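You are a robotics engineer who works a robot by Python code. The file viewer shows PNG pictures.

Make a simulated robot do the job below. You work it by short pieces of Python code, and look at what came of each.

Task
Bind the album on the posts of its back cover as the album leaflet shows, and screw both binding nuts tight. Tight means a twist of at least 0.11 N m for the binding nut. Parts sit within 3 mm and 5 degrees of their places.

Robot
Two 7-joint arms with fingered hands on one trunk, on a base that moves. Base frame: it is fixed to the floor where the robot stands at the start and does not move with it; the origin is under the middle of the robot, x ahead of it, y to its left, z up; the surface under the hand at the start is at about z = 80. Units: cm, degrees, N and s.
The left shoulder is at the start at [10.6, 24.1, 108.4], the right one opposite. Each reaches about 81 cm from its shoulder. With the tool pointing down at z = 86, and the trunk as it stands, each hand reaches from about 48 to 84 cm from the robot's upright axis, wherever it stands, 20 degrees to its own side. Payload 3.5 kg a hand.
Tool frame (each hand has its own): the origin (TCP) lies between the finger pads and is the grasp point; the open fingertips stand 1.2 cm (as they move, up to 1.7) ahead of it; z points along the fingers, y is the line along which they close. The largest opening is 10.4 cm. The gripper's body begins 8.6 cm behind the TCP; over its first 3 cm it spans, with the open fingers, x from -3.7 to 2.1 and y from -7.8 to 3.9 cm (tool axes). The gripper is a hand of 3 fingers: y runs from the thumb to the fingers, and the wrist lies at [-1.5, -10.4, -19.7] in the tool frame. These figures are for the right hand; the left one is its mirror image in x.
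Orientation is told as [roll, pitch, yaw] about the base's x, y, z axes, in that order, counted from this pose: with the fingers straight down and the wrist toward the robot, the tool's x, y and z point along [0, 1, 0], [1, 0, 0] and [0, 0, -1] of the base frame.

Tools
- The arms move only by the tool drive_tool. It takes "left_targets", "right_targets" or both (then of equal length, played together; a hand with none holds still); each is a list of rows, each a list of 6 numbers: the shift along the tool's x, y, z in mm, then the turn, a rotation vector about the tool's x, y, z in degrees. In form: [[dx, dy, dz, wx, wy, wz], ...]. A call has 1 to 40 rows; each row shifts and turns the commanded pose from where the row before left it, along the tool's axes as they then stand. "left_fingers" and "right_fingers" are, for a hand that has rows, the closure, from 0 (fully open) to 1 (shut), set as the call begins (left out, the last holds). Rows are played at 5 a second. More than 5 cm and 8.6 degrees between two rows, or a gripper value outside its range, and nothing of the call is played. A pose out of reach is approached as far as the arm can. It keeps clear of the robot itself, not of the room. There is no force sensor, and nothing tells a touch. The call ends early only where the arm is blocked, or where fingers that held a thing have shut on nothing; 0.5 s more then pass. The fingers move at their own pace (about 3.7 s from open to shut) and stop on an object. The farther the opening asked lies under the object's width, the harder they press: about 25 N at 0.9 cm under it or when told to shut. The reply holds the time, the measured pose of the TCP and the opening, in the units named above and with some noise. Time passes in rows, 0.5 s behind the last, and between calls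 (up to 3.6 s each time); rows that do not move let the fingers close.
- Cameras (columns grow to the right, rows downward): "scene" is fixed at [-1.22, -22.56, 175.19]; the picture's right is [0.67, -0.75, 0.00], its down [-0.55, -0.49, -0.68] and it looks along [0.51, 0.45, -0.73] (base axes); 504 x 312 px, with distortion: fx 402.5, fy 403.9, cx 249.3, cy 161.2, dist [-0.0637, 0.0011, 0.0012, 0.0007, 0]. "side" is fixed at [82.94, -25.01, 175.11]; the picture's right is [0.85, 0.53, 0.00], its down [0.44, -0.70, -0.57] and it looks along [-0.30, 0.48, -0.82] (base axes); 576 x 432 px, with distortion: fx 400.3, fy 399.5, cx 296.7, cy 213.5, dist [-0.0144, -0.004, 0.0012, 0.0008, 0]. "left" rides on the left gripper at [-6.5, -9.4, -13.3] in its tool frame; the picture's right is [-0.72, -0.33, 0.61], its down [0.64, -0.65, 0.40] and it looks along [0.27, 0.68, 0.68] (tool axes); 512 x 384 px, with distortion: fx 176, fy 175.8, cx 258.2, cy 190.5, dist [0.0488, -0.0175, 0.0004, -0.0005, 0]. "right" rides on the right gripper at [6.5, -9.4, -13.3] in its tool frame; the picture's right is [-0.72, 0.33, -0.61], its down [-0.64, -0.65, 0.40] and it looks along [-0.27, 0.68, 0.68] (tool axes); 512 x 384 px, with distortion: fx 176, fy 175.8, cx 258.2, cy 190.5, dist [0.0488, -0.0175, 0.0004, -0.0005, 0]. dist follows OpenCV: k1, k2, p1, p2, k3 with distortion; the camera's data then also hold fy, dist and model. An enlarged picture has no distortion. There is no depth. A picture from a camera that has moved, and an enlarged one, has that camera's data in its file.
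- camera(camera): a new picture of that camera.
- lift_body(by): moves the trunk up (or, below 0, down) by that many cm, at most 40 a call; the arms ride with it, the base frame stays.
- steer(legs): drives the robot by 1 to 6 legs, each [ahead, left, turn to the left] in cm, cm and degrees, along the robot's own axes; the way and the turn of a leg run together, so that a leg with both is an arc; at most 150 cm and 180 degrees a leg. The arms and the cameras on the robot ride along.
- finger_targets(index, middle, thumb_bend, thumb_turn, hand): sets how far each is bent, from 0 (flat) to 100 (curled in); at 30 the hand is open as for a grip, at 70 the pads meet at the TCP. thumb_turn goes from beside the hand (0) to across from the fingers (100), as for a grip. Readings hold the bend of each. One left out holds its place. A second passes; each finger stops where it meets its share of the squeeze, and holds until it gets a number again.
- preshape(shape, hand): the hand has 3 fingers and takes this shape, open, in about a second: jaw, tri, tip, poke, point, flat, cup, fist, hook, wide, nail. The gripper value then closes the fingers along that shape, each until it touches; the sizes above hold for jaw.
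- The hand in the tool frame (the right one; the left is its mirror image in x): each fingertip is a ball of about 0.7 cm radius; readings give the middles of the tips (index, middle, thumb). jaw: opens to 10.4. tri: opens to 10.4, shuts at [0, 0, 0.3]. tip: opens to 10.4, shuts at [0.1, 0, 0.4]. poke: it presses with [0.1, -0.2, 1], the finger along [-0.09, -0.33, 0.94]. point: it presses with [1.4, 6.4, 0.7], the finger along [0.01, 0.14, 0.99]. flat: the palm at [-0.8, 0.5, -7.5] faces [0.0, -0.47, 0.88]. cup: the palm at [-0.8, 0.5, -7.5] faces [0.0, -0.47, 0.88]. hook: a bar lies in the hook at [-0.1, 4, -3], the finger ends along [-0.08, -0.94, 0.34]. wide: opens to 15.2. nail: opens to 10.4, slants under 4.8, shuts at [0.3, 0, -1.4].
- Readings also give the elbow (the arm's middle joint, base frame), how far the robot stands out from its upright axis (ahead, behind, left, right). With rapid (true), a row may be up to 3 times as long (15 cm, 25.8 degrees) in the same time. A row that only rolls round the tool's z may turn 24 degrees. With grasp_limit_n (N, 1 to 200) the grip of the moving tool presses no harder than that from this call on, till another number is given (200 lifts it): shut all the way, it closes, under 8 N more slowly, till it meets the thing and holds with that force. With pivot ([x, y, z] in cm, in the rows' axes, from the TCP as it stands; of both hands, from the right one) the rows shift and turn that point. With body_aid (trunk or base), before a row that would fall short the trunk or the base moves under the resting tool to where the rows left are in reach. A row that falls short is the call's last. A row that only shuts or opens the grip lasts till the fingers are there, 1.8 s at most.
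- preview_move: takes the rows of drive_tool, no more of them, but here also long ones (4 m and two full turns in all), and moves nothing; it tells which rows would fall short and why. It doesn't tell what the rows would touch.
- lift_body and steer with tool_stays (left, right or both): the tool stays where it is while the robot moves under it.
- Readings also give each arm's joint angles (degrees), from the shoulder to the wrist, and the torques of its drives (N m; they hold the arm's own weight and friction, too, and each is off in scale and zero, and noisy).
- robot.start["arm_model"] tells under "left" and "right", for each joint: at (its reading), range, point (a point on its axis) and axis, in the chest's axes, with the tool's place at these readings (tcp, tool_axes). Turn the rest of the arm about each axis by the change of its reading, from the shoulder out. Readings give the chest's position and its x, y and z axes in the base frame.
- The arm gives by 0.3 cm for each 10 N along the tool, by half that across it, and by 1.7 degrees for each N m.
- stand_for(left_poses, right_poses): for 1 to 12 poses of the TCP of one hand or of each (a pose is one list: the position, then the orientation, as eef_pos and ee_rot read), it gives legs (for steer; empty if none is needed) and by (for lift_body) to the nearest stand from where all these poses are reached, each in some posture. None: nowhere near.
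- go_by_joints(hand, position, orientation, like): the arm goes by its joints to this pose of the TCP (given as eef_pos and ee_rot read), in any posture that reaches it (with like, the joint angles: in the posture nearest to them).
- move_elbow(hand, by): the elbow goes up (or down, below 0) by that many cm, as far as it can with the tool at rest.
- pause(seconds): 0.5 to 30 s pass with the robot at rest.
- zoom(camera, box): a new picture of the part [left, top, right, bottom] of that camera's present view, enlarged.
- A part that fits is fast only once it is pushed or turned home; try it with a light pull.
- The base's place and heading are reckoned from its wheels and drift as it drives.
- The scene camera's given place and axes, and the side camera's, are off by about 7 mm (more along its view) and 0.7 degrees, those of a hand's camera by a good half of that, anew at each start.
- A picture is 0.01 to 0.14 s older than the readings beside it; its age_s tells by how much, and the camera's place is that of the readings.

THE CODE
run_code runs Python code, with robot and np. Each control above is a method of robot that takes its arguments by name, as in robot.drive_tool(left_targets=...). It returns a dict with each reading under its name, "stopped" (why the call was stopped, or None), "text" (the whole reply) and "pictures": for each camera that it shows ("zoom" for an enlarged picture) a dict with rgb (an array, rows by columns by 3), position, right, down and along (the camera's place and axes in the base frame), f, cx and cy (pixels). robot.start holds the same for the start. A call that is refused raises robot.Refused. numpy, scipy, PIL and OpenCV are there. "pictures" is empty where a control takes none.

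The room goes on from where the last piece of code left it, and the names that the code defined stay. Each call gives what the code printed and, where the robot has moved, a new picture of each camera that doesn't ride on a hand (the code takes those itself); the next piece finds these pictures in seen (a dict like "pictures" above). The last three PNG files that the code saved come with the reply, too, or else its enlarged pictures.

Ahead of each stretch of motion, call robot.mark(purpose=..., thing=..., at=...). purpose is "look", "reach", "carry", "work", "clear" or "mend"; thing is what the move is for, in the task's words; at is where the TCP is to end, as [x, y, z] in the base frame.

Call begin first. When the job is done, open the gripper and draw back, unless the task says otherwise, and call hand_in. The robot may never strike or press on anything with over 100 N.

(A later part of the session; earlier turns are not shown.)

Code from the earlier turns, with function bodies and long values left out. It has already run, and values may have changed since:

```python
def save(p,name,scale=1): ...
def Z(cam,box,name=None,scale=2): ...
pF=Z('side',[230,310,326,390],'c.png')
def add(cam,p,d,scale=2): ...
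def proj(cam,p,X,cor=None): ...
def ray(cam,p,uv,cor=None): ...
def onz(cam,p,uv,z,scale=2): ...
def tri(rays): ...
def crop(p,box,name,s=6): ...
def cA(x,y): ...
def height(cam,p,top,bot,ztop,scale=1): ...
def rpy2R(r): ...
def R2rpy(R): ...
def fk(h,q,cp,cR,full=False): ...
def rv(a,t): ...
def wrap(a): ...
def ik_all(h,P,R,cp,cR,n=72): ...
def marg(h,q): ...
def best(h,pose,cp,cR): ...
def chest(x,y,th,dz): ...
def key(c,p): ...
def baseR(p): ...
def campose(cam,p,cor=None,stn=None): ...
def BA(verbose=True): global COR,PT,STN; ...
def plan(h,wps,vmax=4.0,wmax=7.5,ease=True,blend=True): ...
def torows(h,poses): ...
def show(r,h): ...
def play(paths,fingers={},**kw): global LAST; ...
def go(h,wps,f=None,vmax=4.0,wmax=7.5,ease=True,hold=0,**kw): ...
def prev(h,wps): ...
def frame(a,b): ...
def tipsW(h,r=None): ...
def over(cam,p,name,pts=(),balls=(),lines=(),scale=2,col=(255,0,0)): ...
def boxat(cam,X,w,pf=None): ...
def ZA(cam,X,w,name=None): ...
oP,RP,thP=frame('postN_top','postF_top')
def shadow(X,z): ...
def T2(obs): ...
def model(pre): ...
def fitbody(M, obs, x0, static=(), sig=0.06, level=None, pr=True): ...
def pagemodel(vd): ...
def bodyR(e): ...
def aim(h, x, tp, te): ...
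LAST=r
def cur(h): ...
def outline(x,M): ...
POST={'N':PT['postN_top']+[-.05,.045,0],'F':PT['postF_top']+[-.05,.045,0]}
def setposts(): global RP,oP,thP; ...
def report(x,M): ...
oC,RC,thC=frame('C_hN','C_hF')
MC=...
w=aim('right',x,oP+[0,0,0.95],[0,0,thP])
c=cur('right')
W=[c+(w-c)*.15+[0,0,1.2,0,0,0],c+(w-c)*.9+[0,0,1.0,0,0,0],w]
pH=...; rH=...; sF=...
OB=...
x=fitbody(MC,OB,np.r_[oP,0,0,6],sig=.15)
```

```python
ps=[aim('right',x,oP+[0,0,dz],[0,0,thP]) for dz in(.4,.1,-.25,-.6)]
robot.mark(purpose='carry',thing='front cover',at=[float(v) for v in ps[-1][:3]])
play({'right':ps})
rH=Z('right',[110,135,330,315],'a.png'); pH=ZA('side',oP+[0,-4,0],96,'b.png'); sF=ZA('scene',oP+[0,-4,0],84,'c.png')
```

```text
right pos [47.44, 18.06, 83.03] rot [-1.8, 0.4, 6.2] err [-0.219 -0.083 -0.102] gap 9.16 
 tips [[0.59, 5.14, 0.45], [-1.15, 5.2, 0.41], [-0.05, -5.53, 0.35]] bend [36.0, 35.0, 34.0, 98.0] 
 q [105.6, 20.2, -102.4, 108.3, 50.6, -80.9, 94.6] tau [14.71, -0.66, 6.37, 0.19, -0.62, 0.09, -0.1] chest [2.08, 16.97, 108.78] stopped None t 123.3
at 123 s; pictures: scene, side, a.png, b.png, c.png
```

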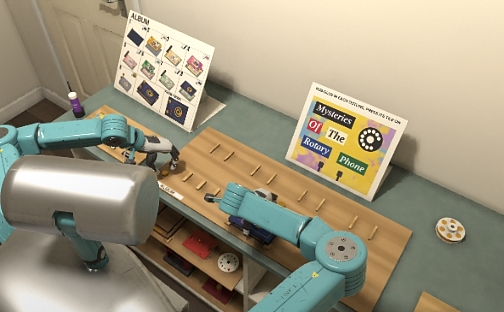

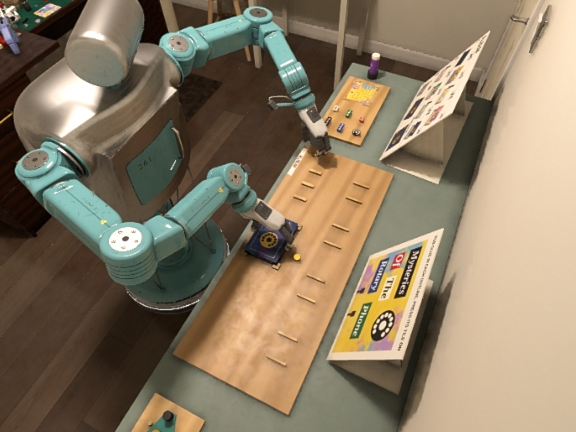

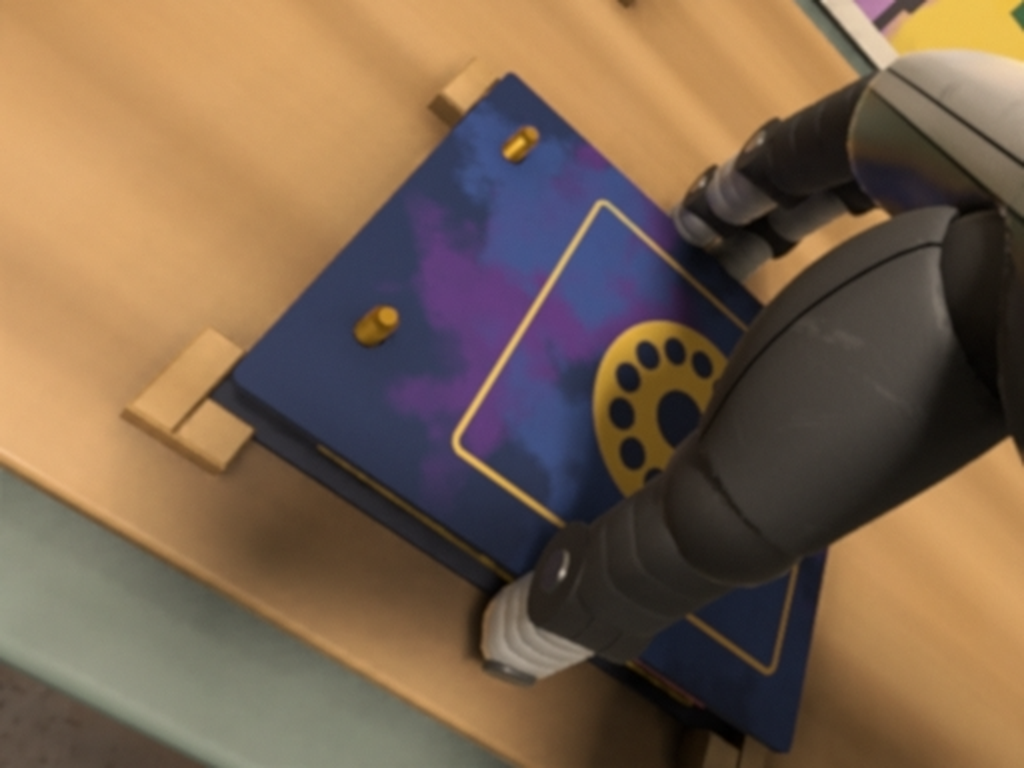

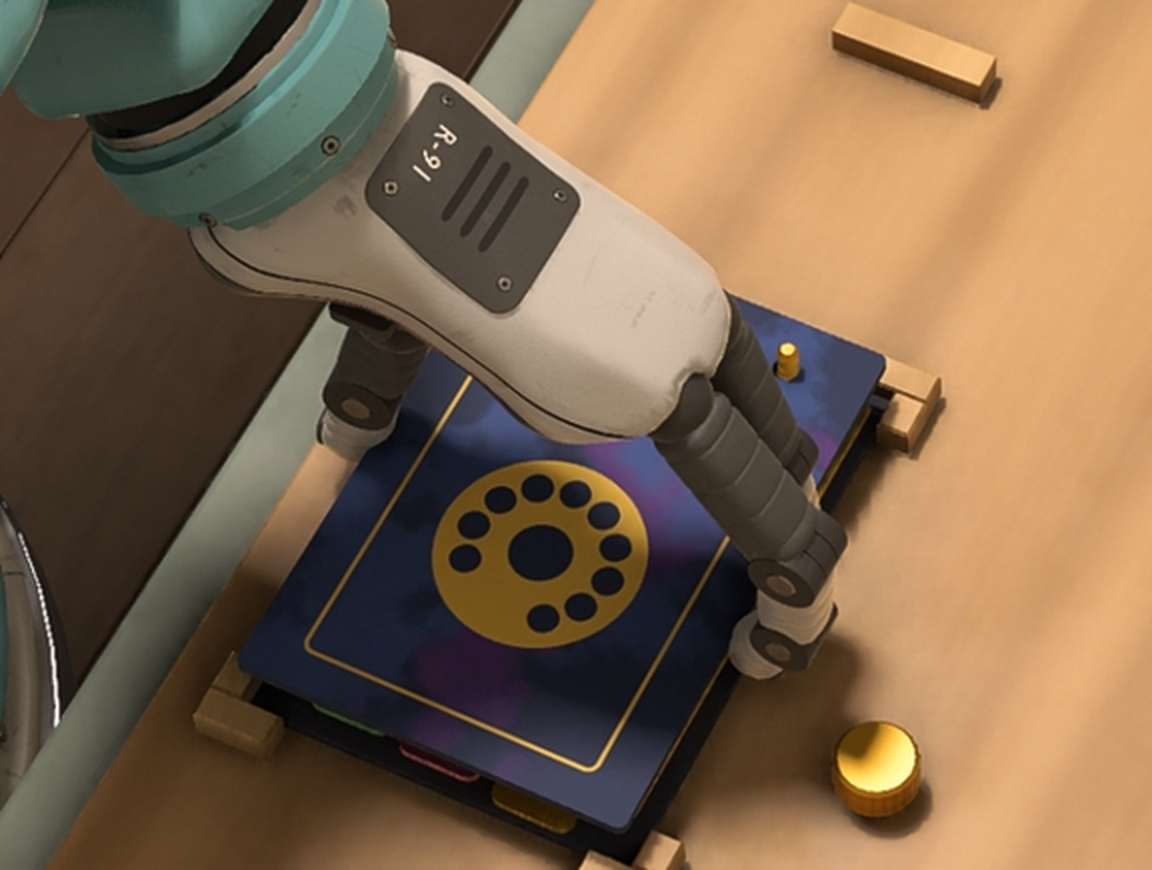

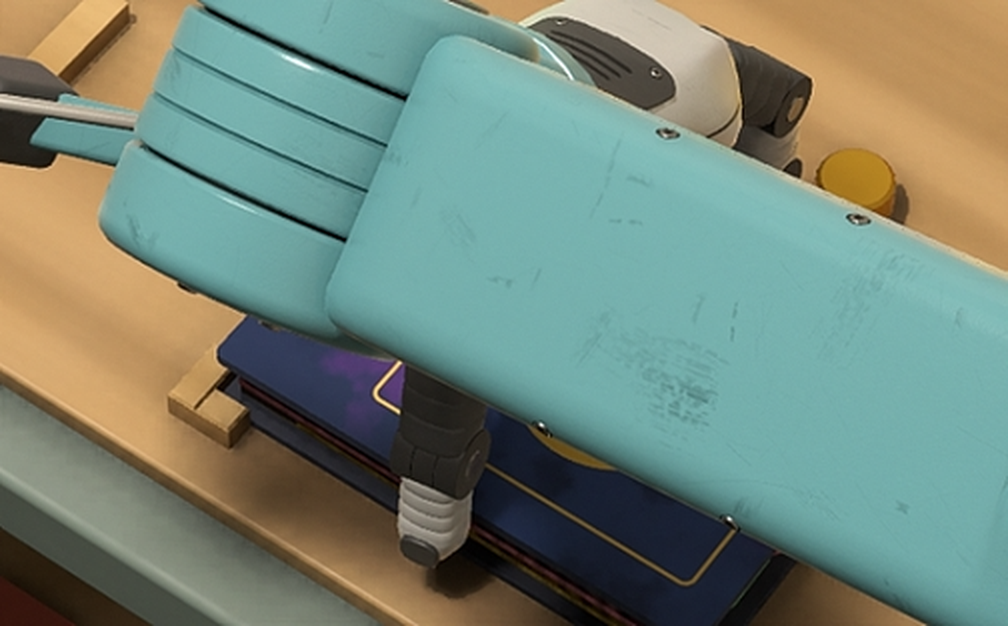

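```python
n1=PT['nut1_top']; print(n1)
am=robot.start['arm_model']['right']; print(am)
F=POST['F']
c=cur('right')
for y0 in (100,120,140,160):
    print(y0); prev('right',[c+[0,0,3,0,0,0],[n1[0],n1[1],86,0,0,y0],[n1[0],n1[1],82,0,0,y0],[n1[0],n1[1],86,0,0,y0],[F[0],F[1],85,0,0,y0]])
for y1 in (-60,-80,-100,-120):
    print(y1); prev('right',[c+[0,0,3,0,0,0],[F[0],F[1],84.5,0,0,0],[F[0],F[1],84.5,0,0,y1]])
print(LAST['text'])
```

```text
[56.371 16.796 81.983]
{'at': [135.99, 16.58, -63.42, 90.66, 85.11, -115.16, 71.83], 'range': [[-66.0, 170.0], [-23.0, 147.0], [-147.0, 147.0], [2.0, 144.0], [-164.0, 164.0], [-115.0, 115.0], [-172.0, 172.0]], 'point': [[2.0, -17.35, 0.0], [2.0, -24.05, 0.0], [8.02, -26.63, 6.24], [21.67, -30.2, 22.21], [22.22, -23.32, 28.54], [19.34, -7.04, 37.75], [23.6, -7.04, 34.28]], 'axis': [[0.0, -1.0, 0.0], [0.7193, 0.0, -0.6947], [0.6658, -0.2853, 0.6894], [-0.7319, -0.4289, 0.5294], [-0.1523, 0.8603, 0.4865], [0.5993, -0.311, 0.7376], [0.7761, -0.0003, -0.6306]], 'slides': [False, False, False, False, False, False, False], 'tcp': [34.21, -5.54, 21.11], 'tool_axes': [[-0.0003, 1.0, -0.0008], [0.9707, 0.0005, 0.2403], [0.2403, -0.0007, -0.9707]]}
100
every row is in reach
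right fingertips at the last pose, as now bent (base frame): [[48.1, 28.8, 84.5], [49.7, 29.1, 84.5], [50.5, 18.3, 84.6]]
120
every row is in reach
right fingertips at the last pose, as now bent (base frame): [[46.4, 28.0, 84.6], [47.9, 28.8, 84.6], [52.3, 19.0, 84.6]]
140
right hand would fall short: row 19, 20 (row 19: the arm is stretched; short by 0.6 cm and 7.0 degrees; another posture of the arm reaches the last pose; with body_aid the robot looks for a place from which the rows are in reach)
right fingertips at the last pose, as now bent (base frame): [[45.2, 26.6, 84.6], [46.3, 27.9, 84.6], [53.8, 20.2, 84.7]]
160
right hand would fall short: row 19, 20, 21, 22, 25, 27 (row 19: the arm is stretched; short by 0.5 cm and 7.0 degrees; the last pose is in reach with the trunk moved by -5.0 cm; with body_aid the robot looks for a place from which the rows are in reach)
right fingertips at the last pose, as now bent (base frame): [[44.4, 25.0, 84.6], [45.0, 26.6, 84.6], [54.7, 21.9, 84.7]]
-60
every row is in reach
right fingertips at the last pose, as now bent (base frame): [[52.7, 19.6, 84.0], [51.2, 18.7, 84.1], [46.8, 28.5, 84.2]]
-80
every row is in reach
right fingertips at the last pose, as now bent (base frame): [[51.0, 18.7, 84.1], [49.4, 18.4, 84.1], [48.6, 29.2, 84.2]]
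-100
right hand would fall short: row 15, 16 (row 15: joint 2, 6 at its end (1 is at the shoulder); short by 0.1 cm and 7.0 degrees; the last pose is in reach with the trunk moved by -15.0 cm; with body_aid the robot looks for a place from which the rows are in reach)
right fingertips at the last pose, as now bent (base frame): [[49.2, 18.5, 84.0], [47.6, 18.8, 84.0], [50.5, 29.2, 84.2]]
-120
right hand would fall short: row 15, 16, 17, 18, 19 (row 15: joint 2, 6 at its end (1 is at the shoulder); short by 0.0 cm and 6.0 degrees; no clear posture reaches the last pose from here; it does with the base 10.0 cm ahead and 0.0 to the left; it does with the tool turned by [26.0, -15.0, 0.0] degrees about the base axes; with body_aid the robot looks for a place from which the rows are in reach)
right fingertips at the last pose, as now bent (base frame): [[47.5, 19.0, 84.1], [46.0, 19.8, 84.1], [52.3, 28.5, 84.2]]
clock: 123.3
left_eef_pos: [41.33, 50.59, 84.38]
left_ee_rot: [-0.1, 0.0, -14.7]
left_finger_gap: 3.36
left_shape: tri
left_bend: [57.0, 57.0, 56.0, 100.0]
left_fingertips: [[-0.85, 2.37, 0.35], [0.95, 2.38, 0.45], [0.02, -2.48, 0.31]]
left_joint angles: [77.6, 74.3, -68.9, 121.4, 64.4, -56.8, 30.1]
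left_joint torques: [8.23, 2.78, 4.82, 0.71, -0.07, 0.55, -0.01]
left_elbow: [8.42, 70.44, 104.33]
right_eef_pos: [47.44, 18.06, 83.03]
right_ee_rot: [-1.8, 0.4, 6.2]
right_finger_gap: 9.16
right_shape: jaw
right_bend: [36.0, 35.0, 34.0, 98.0]
right_fingertips: [[0.59, 5.14, 0.45], [-1.15, 5.2, 0.41], [-0.05, -5.53, 0.35]]
right_joint angles: [105.6, 20.2, -102.4, 108.3, 50.6, -80.9, 94.6]
right_joint torques: [14.71, -0.66, 6.37, 0.19, -0.62, 0.09, -0.1]
right_elbow: [36.53, -11.39, 108.5]
right joints allow a turn about the tool's z of: [130.0, -170.0]
trunk travel left (down, up): [-18.3, 57.1]
robot x, y, heading: [-6.47, 15.85, 6.4]
stands out: [61.4, 24.0, 59.3, 37.8]
chest position: [2.08, 16.97, 108.78]
chest axes: [[0.9649, 0.1049, -0.2406], [-0.1081, 0.9941, 0.0], [0.2392, 0.026, 0.9706]]
at 123 s; pictures: scene, side
```

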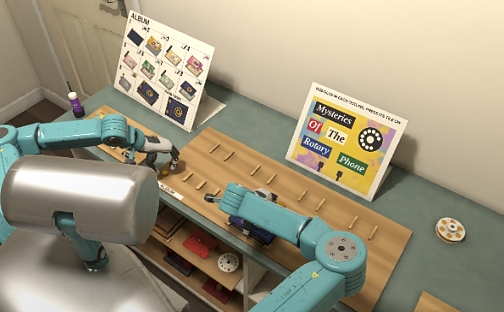

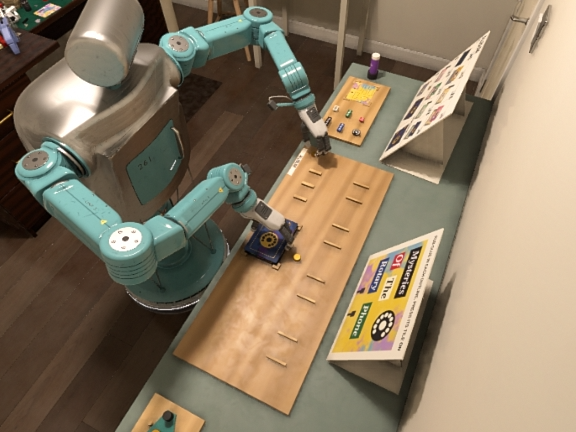

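```python
c=cur('right')
robot.mark(purpose='clear',thing='front cover',at=[float(c[0]),float(c[1]),float(c[2]+3)])
r=robot.preshape(shape='tri',hand='right'); show(r,'right')
go('right',[c+[0,0,3,0,0,0]],vmax=2)
robot.mark(purpose='reach',thing='binding nut',at=[float(n1[0]),float(n1[1]),82.0])
go('right',[[53,17.2,87,0,0,60],[n1[0]+.05,n1[1]+.0,85.6,0,0,95],[n1[0]+.05,n1[1]+.0,83.8,0,0,100]],f=0.68,vmax=2.5,wmax=8)
rH=Z('right',[110,60,400,290],'a.png'); pH=ZA('side',oP+[3,-4,0],96,'b.png'); sF=ZA('scene',oP+[3,-4,0],84,'c.png')
print(tipsW('right'))
```

```text
right pos [47.44, 18.06, 83.07] rot [-1.8, 0.4, 6.2] err [-0.219 -0.083 -0.062] gap 9.93 
 tips [[0.89, 5.75, 0.29], [-0.91, 5.88, 0.46], [0.09, -5.94, 0.1]] bend [30.0, 30.0, 30.0, 98.0] 
 q [105.7, 20.2, -102.4, 108.3, 50.6, -80.9, 94.6] tau [14.51, -0.61, 6.2, 0.11, -0.59, 0.11, -0.09] chest [2.07, 16.97, 108.78] stopped None t 124.2
right pos [47.65, 18.18, 86.07] rot [-1.8, 0.4, 6.2] err [-0.009  0.037 -0.062] gap 9.85 
 tips [[0.86, 5.82, 0.3], [-0.91, 5.88, 0.46], [0.05, -6.03, 0.21]] bend [30.0, 30.0, 34.0, 98.0] 
 q [108.3, 20.7, -99.5, 108.9, 54.3, -82.9, 92.5] tau [14.41, 0.07, 6.34, -0.42, -0.52, 0.1, -0.16] chest [2.07, 16.97, 108.78] stopped None t 125.0
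right pos [56.11, 16.77, 83.83] rot [0.4, -0.3, 99.8] err [-0.311 -0.026  0.03 ] gap 3.38 
 tips [[0.99, 2.35, 0.29], [-0.97, 2.37, 0.41], [0.04, -2.44, 0.32]] bend [57.0, 57.0, 57.0, 100.0] 
 q [96.1, 16.0, -84.2, 50.2, 115.7, -70.8, -66.0] tau [17.96, -0.26, 4.81, 0.85, 0.43, 0.38, -0.08] chest [2.03, 17.03, 108.96] stopped None t 128.3
[[54.732 18.918 83.559]
 [56.659 19.272 83.426]
 [56.483 14.36  83.498]]
at 128 s; pictures: scene, side, a.png, b.png, c.png
```

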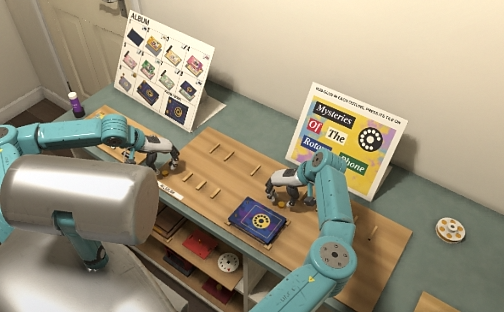

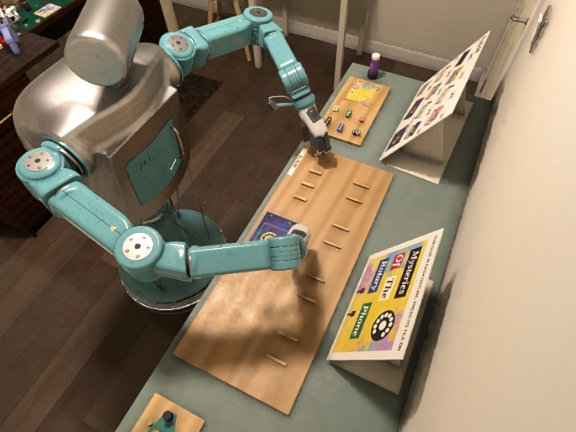

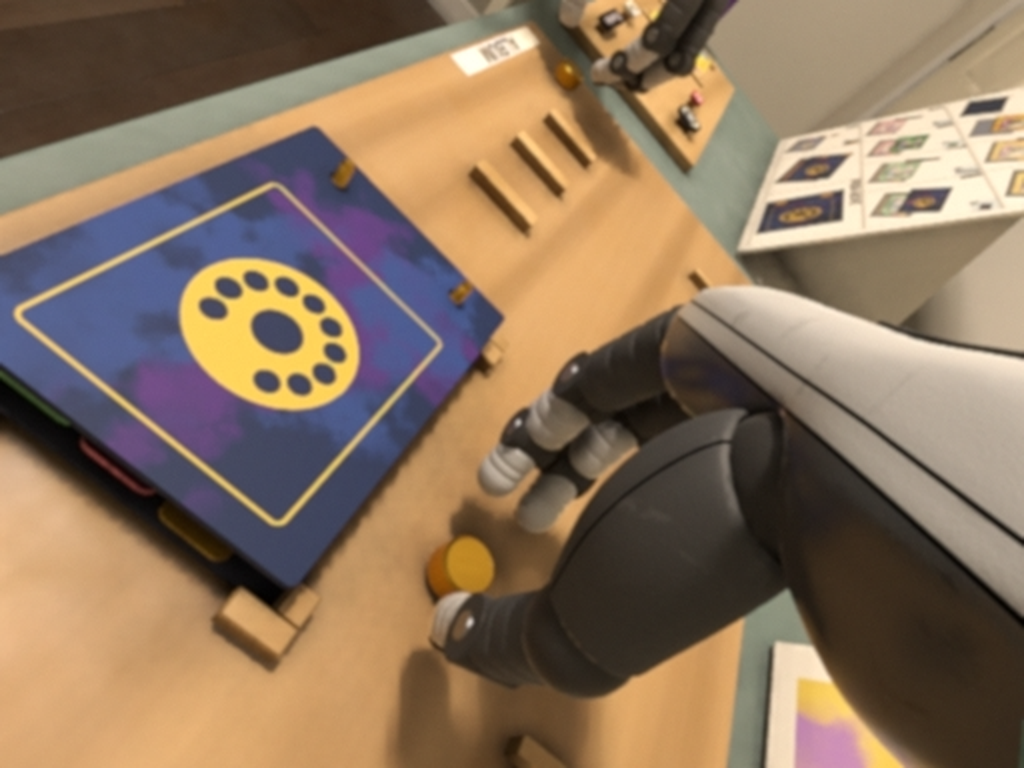

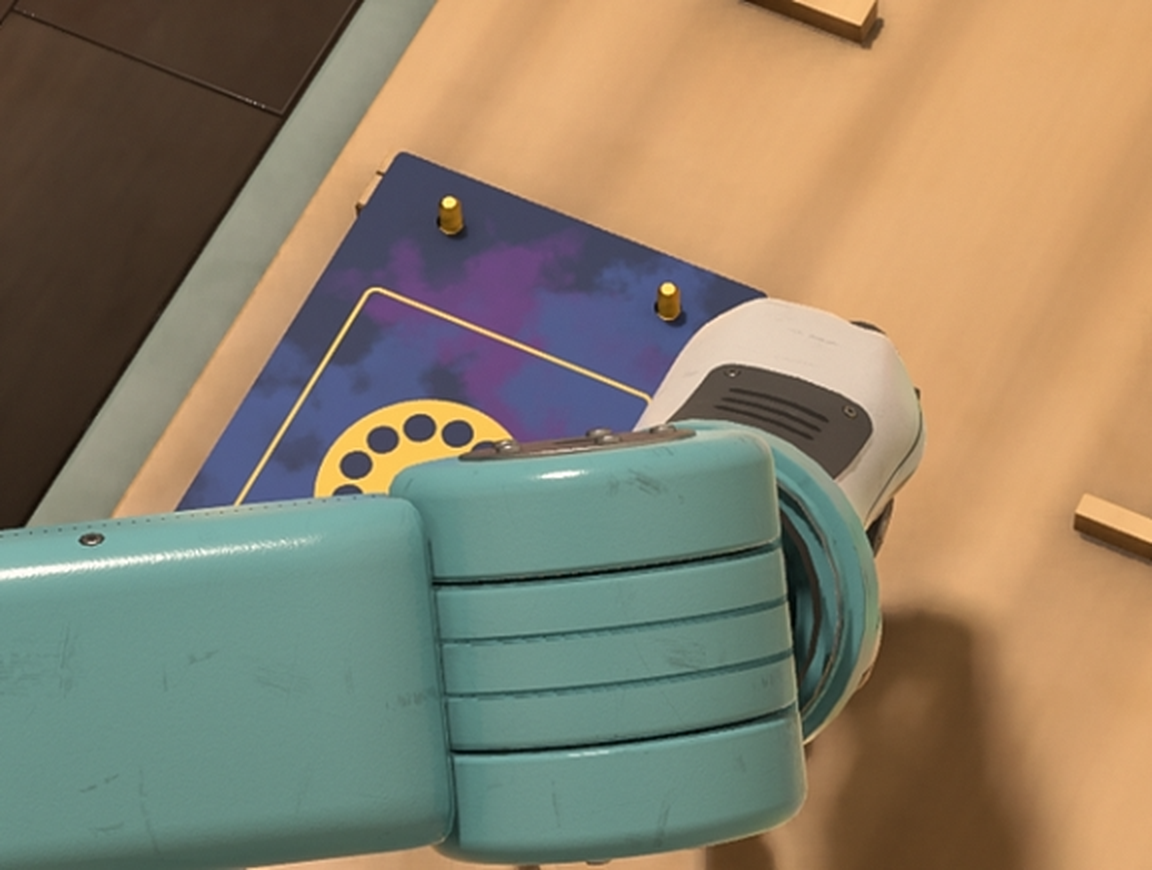

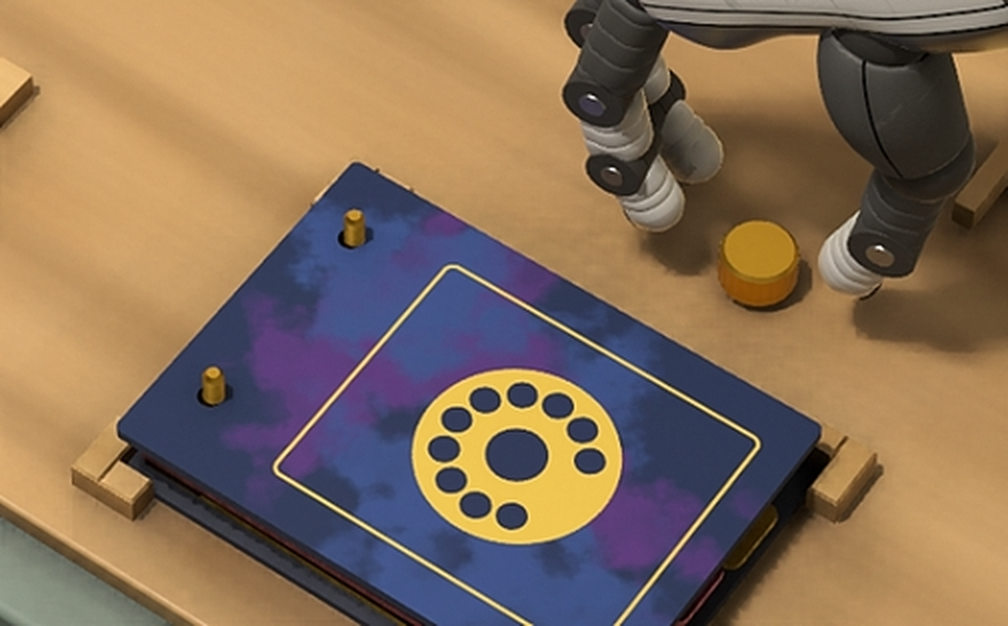

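```python
for a,u1,u2 in (('N',(449,201),(211.5,371)),('F',(668.5,287.5),(354.5,213.5))):
    print(a,T2([('side',pH,u1),('scene',sF,u2)]),POST[a])
tw=tipsW('right')
def circ(c,r,n=40):
    t=np.linspace(0,2*np.pi,n); return np.array(c)+r*np.c_[np.cos(t),np.sin(t),0*t]
r2=ZA('right',n1+[0,0,1],90); s2=ZA('scene',n1+[0,0,1],60)
over('right',r2,'a.png',pts=[n1],balls=tw,lines=[circ(n1,.965),circ(n1-[0,0,1.29],.965)])
over('scene',s2,'b.png',pts=[n1],balls=tw,lines=[circ(n1,.965),circ(n1-[0,0,1.29],.965)])
over('right',rH,'c.png',pts=[n1,POST['N'],POST['F']]+[v for k,v in PT.items()],balls=tw)
print(list(PT.keys()))
```

```text
N (array([44.051, 23.181, 83.757]), [0.009, 0.009]) [44.099 23.178 83.704]
F (array([49.631, 23.815, 83.764]), [0.005, 0.005]) [49.649 23.83  83.696]
['C_dial', 'C_hF', 'C_hN', 'G_FL', 'G_FR', 'G_NL', 'G_NR', 'G_dial', 'G_hF', 'G_hN', 'P_FR', 'P_NL', 'P_NR', 'P_dial', 'P_hF', 'P_hN', 'S1_h1', 'S1_h2', 'S2_h1', 'S2_h2', 'S3_h1', 'S3_h2', 'T1_c', 'T1_h', 'Y2_dial', 'Y_FL', 'Y_NL', 'Y_NR', 'Y_dial', 'Y_hF', 'Y_hN', 'lab1', 'lab2', 'nut1_top', 'nut2_top', 'postF_base', 'postF_top', 'postN_base', 'postN_top', 'P2_dial', 'G2_c']
at 128 s; pictures: a.png, b.png, c.png
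```

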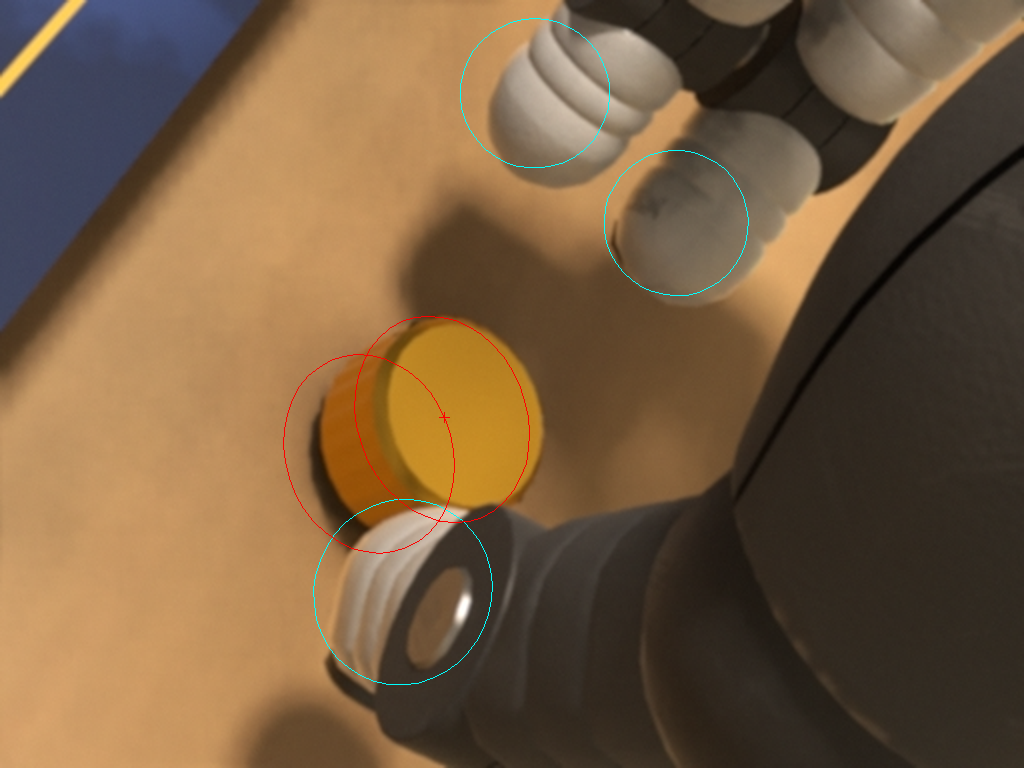

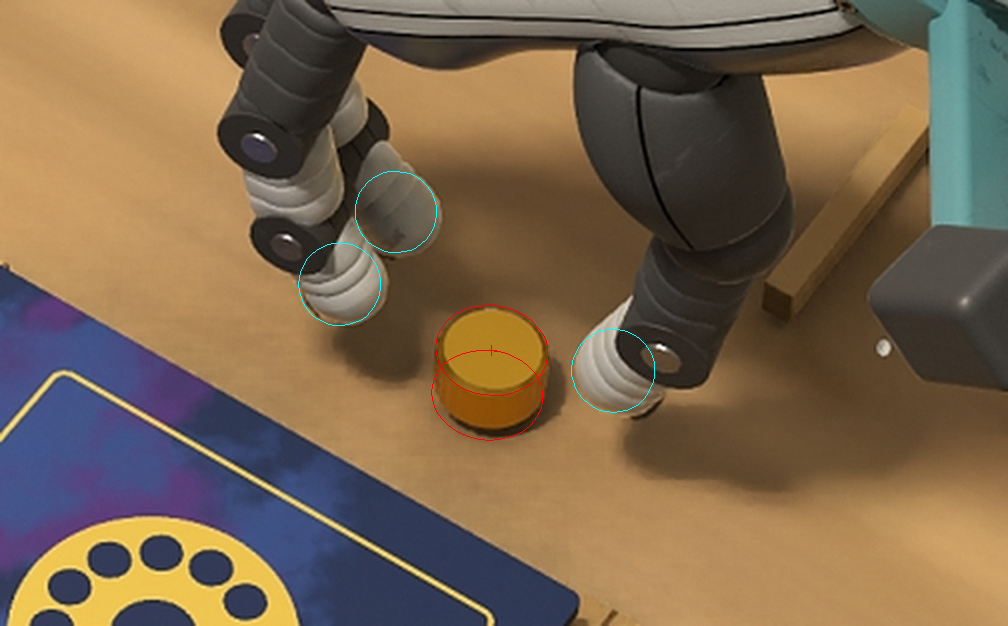

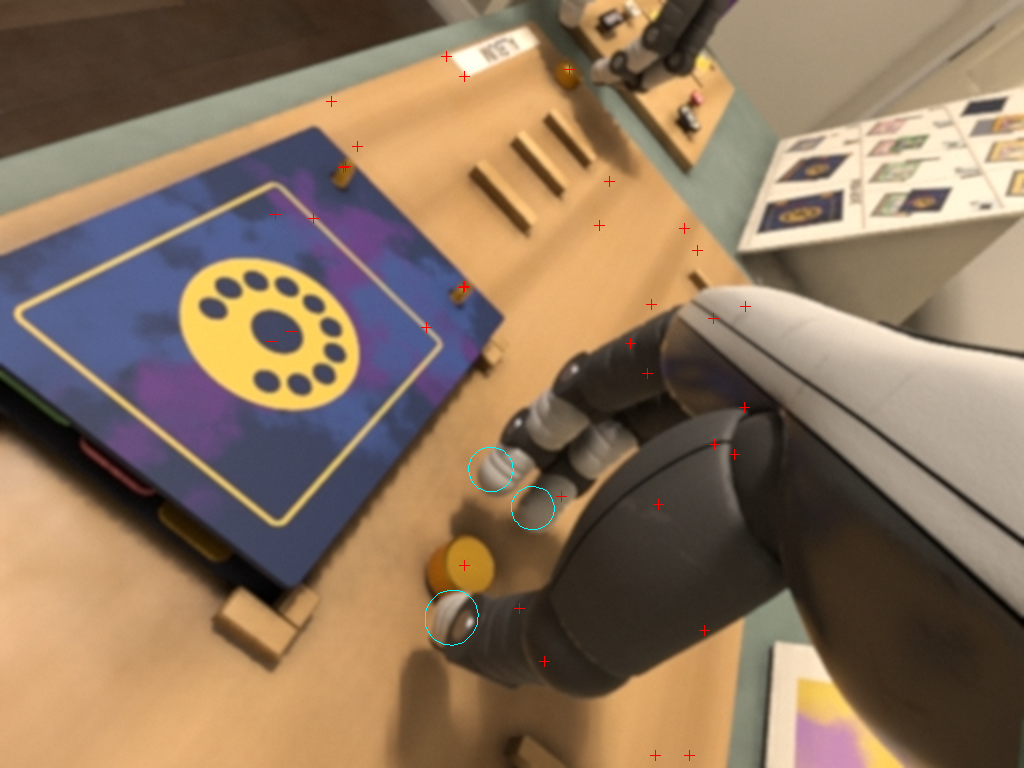

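```python
POST['N']=np.array([44.06,23.18,83.73]); POST['F']=np.array([49.63,23.82,83.73])
c=cur('right')
go('right',[[c[0]+.18,c[1]+.03,82.8,-.2,.15,100],[c[0]+.18,c[1]+.03,81.97,-.2,.15,100]],vmax=1.0)
tw=tipsW('right'); print(tw)
r2=Z('right',[200,175,290,243]); s2=ZA('scene',n1+[0,0,1],60)
over('right',r2,'a.png',pts=[n1],balls=tw,lines=[circ(n1,.965),circ(n1-[0,0,1.29],.965)])
over('scene',s2,'b.png',pts=[n1],balls=tw,lines=[circ(n1,.965),circ(n1-[0,0,1.29],.965)])
```

```text
right pos [56.48, 16.82, 81.99] rot [0.0, 0.2, 99.7] err [-0.121 -0.006  0.02 ] gap 3.38 
 tips [[0.99, 2.35, 0.29], [-0.97, 2.37, 0.41], [0.04, -2.44, 0.32]] bend [57.0, 58.0, 57.0, 100.0] 
 q [94.4, 15.2, -84.2, 48.7, 114.7, -69.7, -67.4] tau [15.85, -0.99, 4.66, 0.54, 0.34, 0.26, -0.19] chest [2.02, 17.03, 108.97] stopped None t 129.4
[[55.108 18.969 81.692]
 [57.037 19.318 81.572]
 [56.852 14.407 81.679]]
at 130 s; pictures: scene, side, a.png, b.png
```

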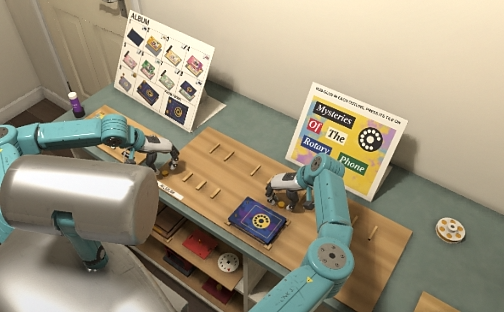

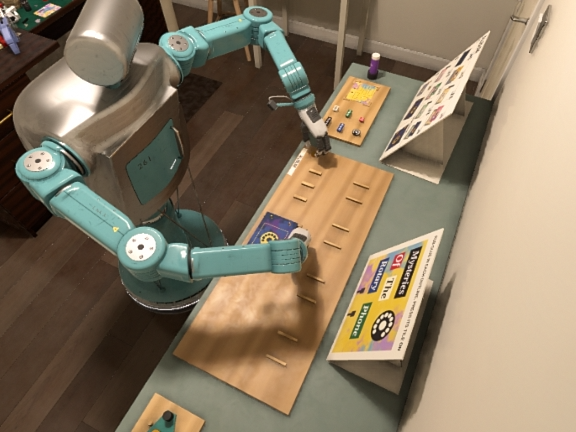

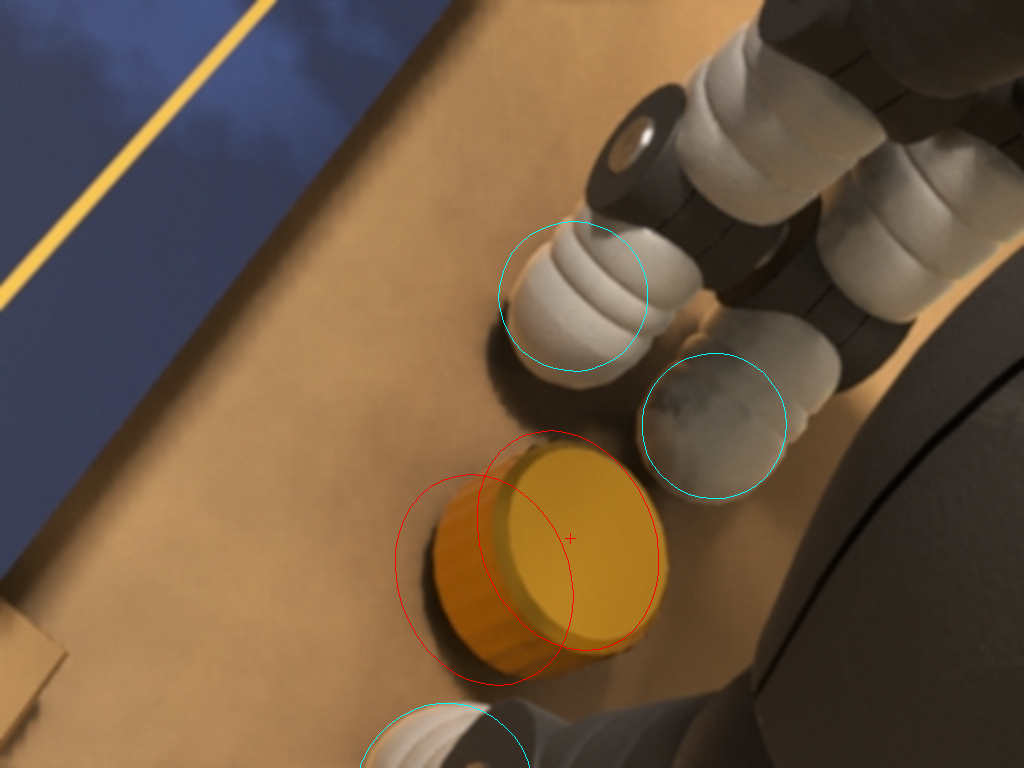

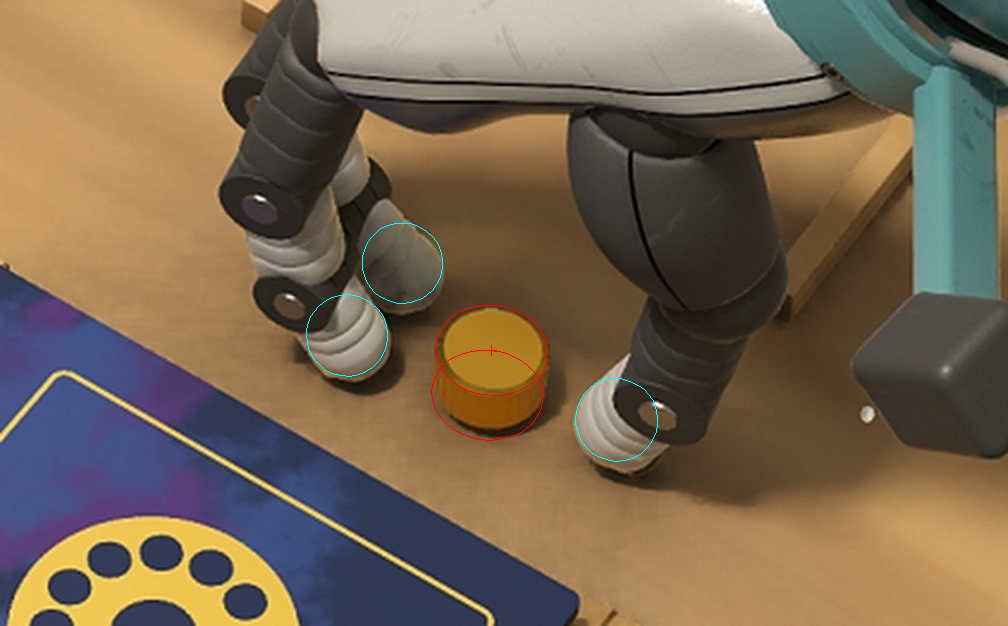

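```python
c=cur('right')
play({'right':[c]},{'right':1.0},grasp_limit_n=12)
tw=tipsW('right'); print(tw)
rG=Z('right',[200,190,290,258]); sG=ZA('scene',n1+[0,0,1],60); rGw=Z('right',[110,60,400,290],'c.png')
over('right',rG,'a.png',pts=[n1],balls=tw,lines=[circ(n1,.965),circ(n1-[0,0,1.29],.965)])
over('scene',sG,'b.png',pts=[n1],balls=tw,lines=[circ(n1,.965),circ(n1-[0,0,1.29],.965)])
```

```text
right pos [56.54, 16.86, 81.97] rot [0.1, 0.1, 99.8] err [-0.061  0.034 -0.   ] gap 1.2 
 tips [[0.87, 1.24, 0.49], [-0.88, 1.07, 0.4], [-0.01, -1.4, 0.22]] bend [66.0, 68.0, 64.0, 100.0] 
 q [94.4, 15.2, -84.1, 48.7, 114.7, -69.8, -67.4] tau [15.94, 0.78, 3.75, 0.64, -0.1, 0.28, -0.19] chest [2.0, 17.04, 108.96] stopped None t 131.2
[[55.471 17.933 81.479]
 [57.224 18.063 81.567]
 [56.788 15.482 81.752]]
at 131 s; pictures: scene, side, c.png, a.png, b.png
```

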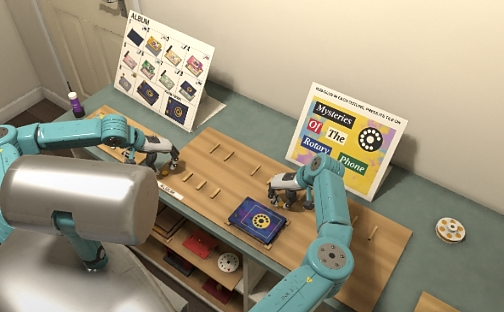

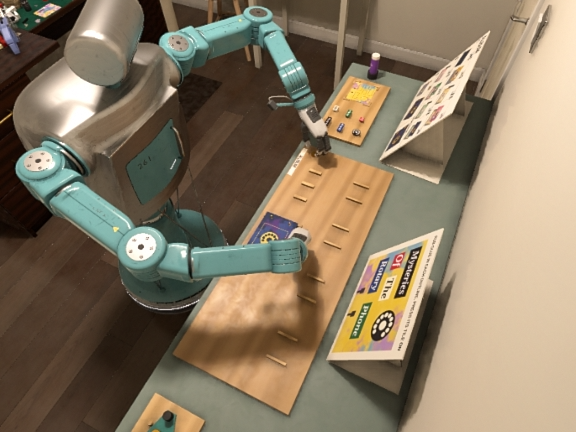

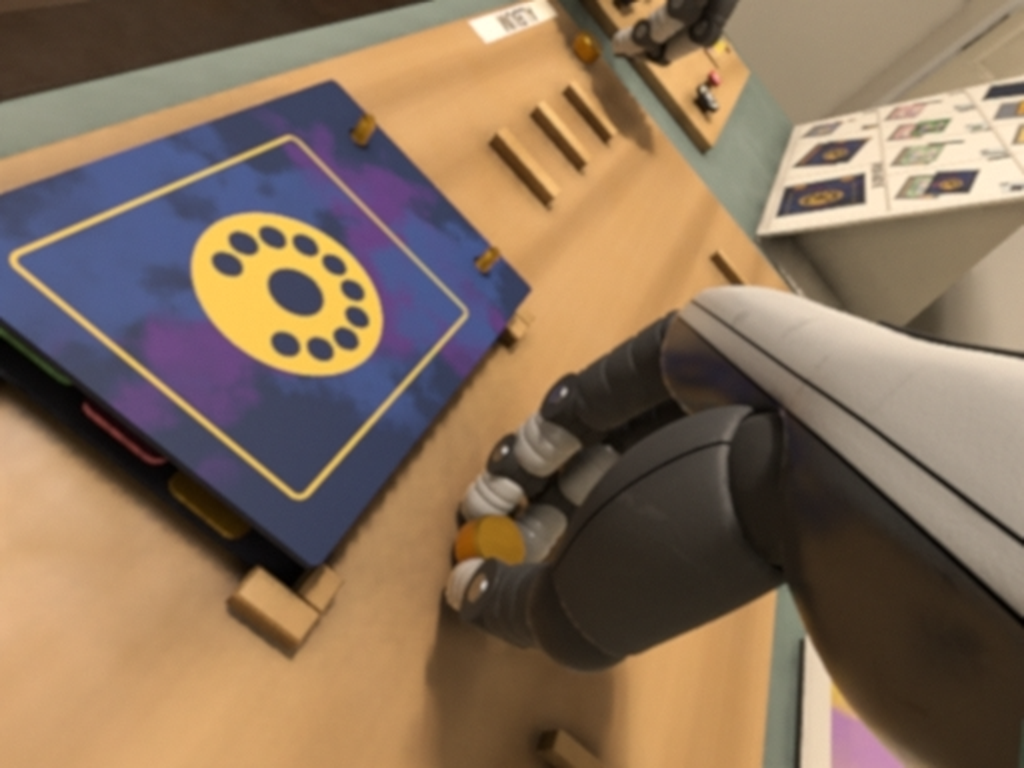

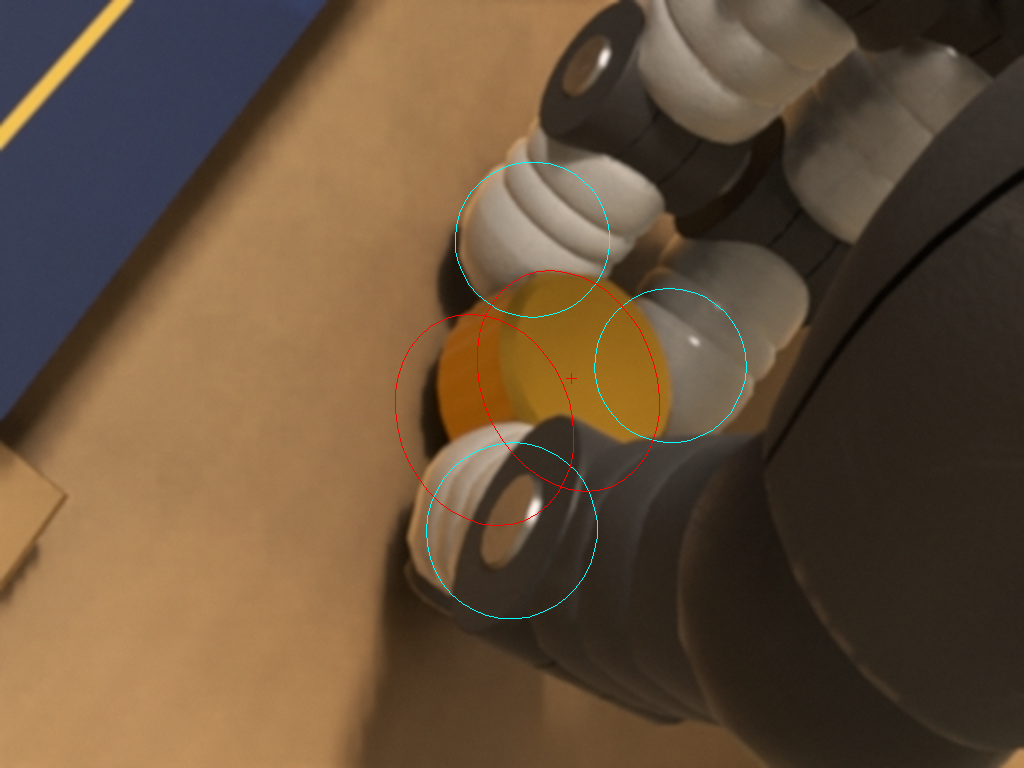

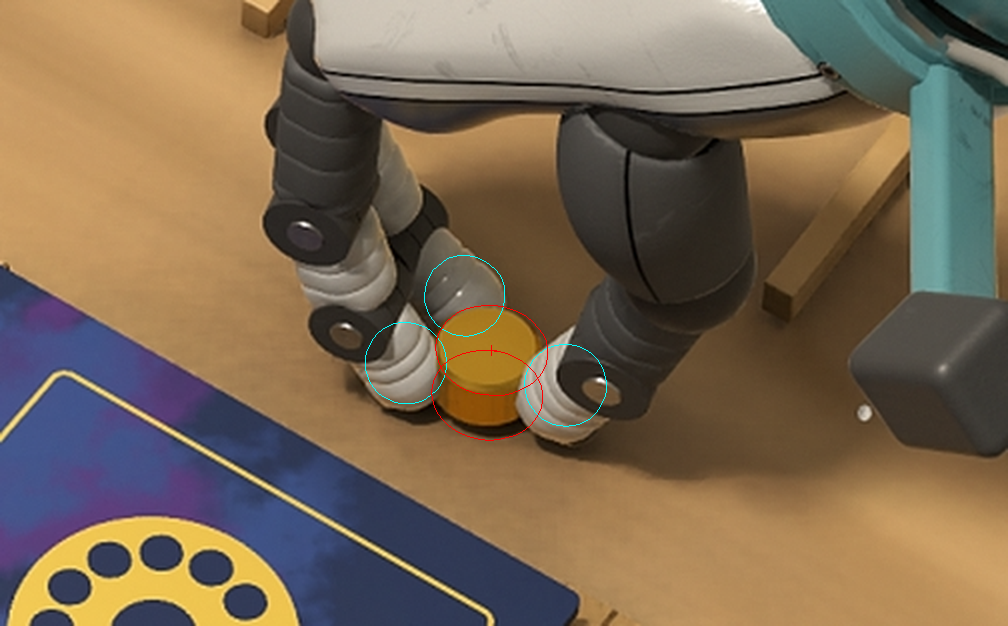

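```python
c=cur('right'); F=POST['F']
tg=np.array([49.78,23.84,85.38,c[3],c[4],100])
robot.mark(purpose='carry',thing='binding nut',at=[49.75,23.83,84.5])
go('right',[c+[0,0,3.2,0,0,0],np.r_[(c[:2]+tg[:2])/2,87.0,c[3:]],tg+[0,0,1.3,0,0,0],tg],vmax=2.0)
tw=tipsW('right'); print(tw)
r3=Z('right',[200,190,290,258]); s3=ZA('scene',F+[0,-1,0.5],60); p3=ZA('side',F+[0,-1,0.5],60); r3w=Z('right',[110,130,330,295])
L=[circ(F+[0,0,.37],.9),circ(F+[0,0,.37+1.29],.93),[F,F+[0,0,1.66]]]
over('right',r3,'a.png',pts=[F],lines=L)
over('scene',s3,'b.png',pts=[F,POST['N']],lines=L)
over('side',p3,'c.png',pts=[F,POST['N']],lines=L)
```

```text
right pos [49.68, 23.8, 85.28] rot [0.0, 0.3, 99.7] err [-0.1  -0.04 -0.1 ] gap 1.01 
 tips [[0.75, 1.08, 0.4], [-0.89, 0.89, 0.43], [0.05, -1.39, 0.31]] bend [67.0, 69.0, 65.0, 100.0] 
 q [98.5, 16.0, -87.4, 70.4, 110.2, -61.8, -45.8] tau [16.06, -1.22, 6.51, 0.56, 0.52, 0.39, -0.15] chest [2.02, 17.01, 108.77] stopped None t 133.5
[[48.759 24.736 84.874]
 [50.408 24.825 84.845]
 [49.865 22.42  84.977]]
at 134 s; pictures: scene, side, a.png, b.png, c.png
```

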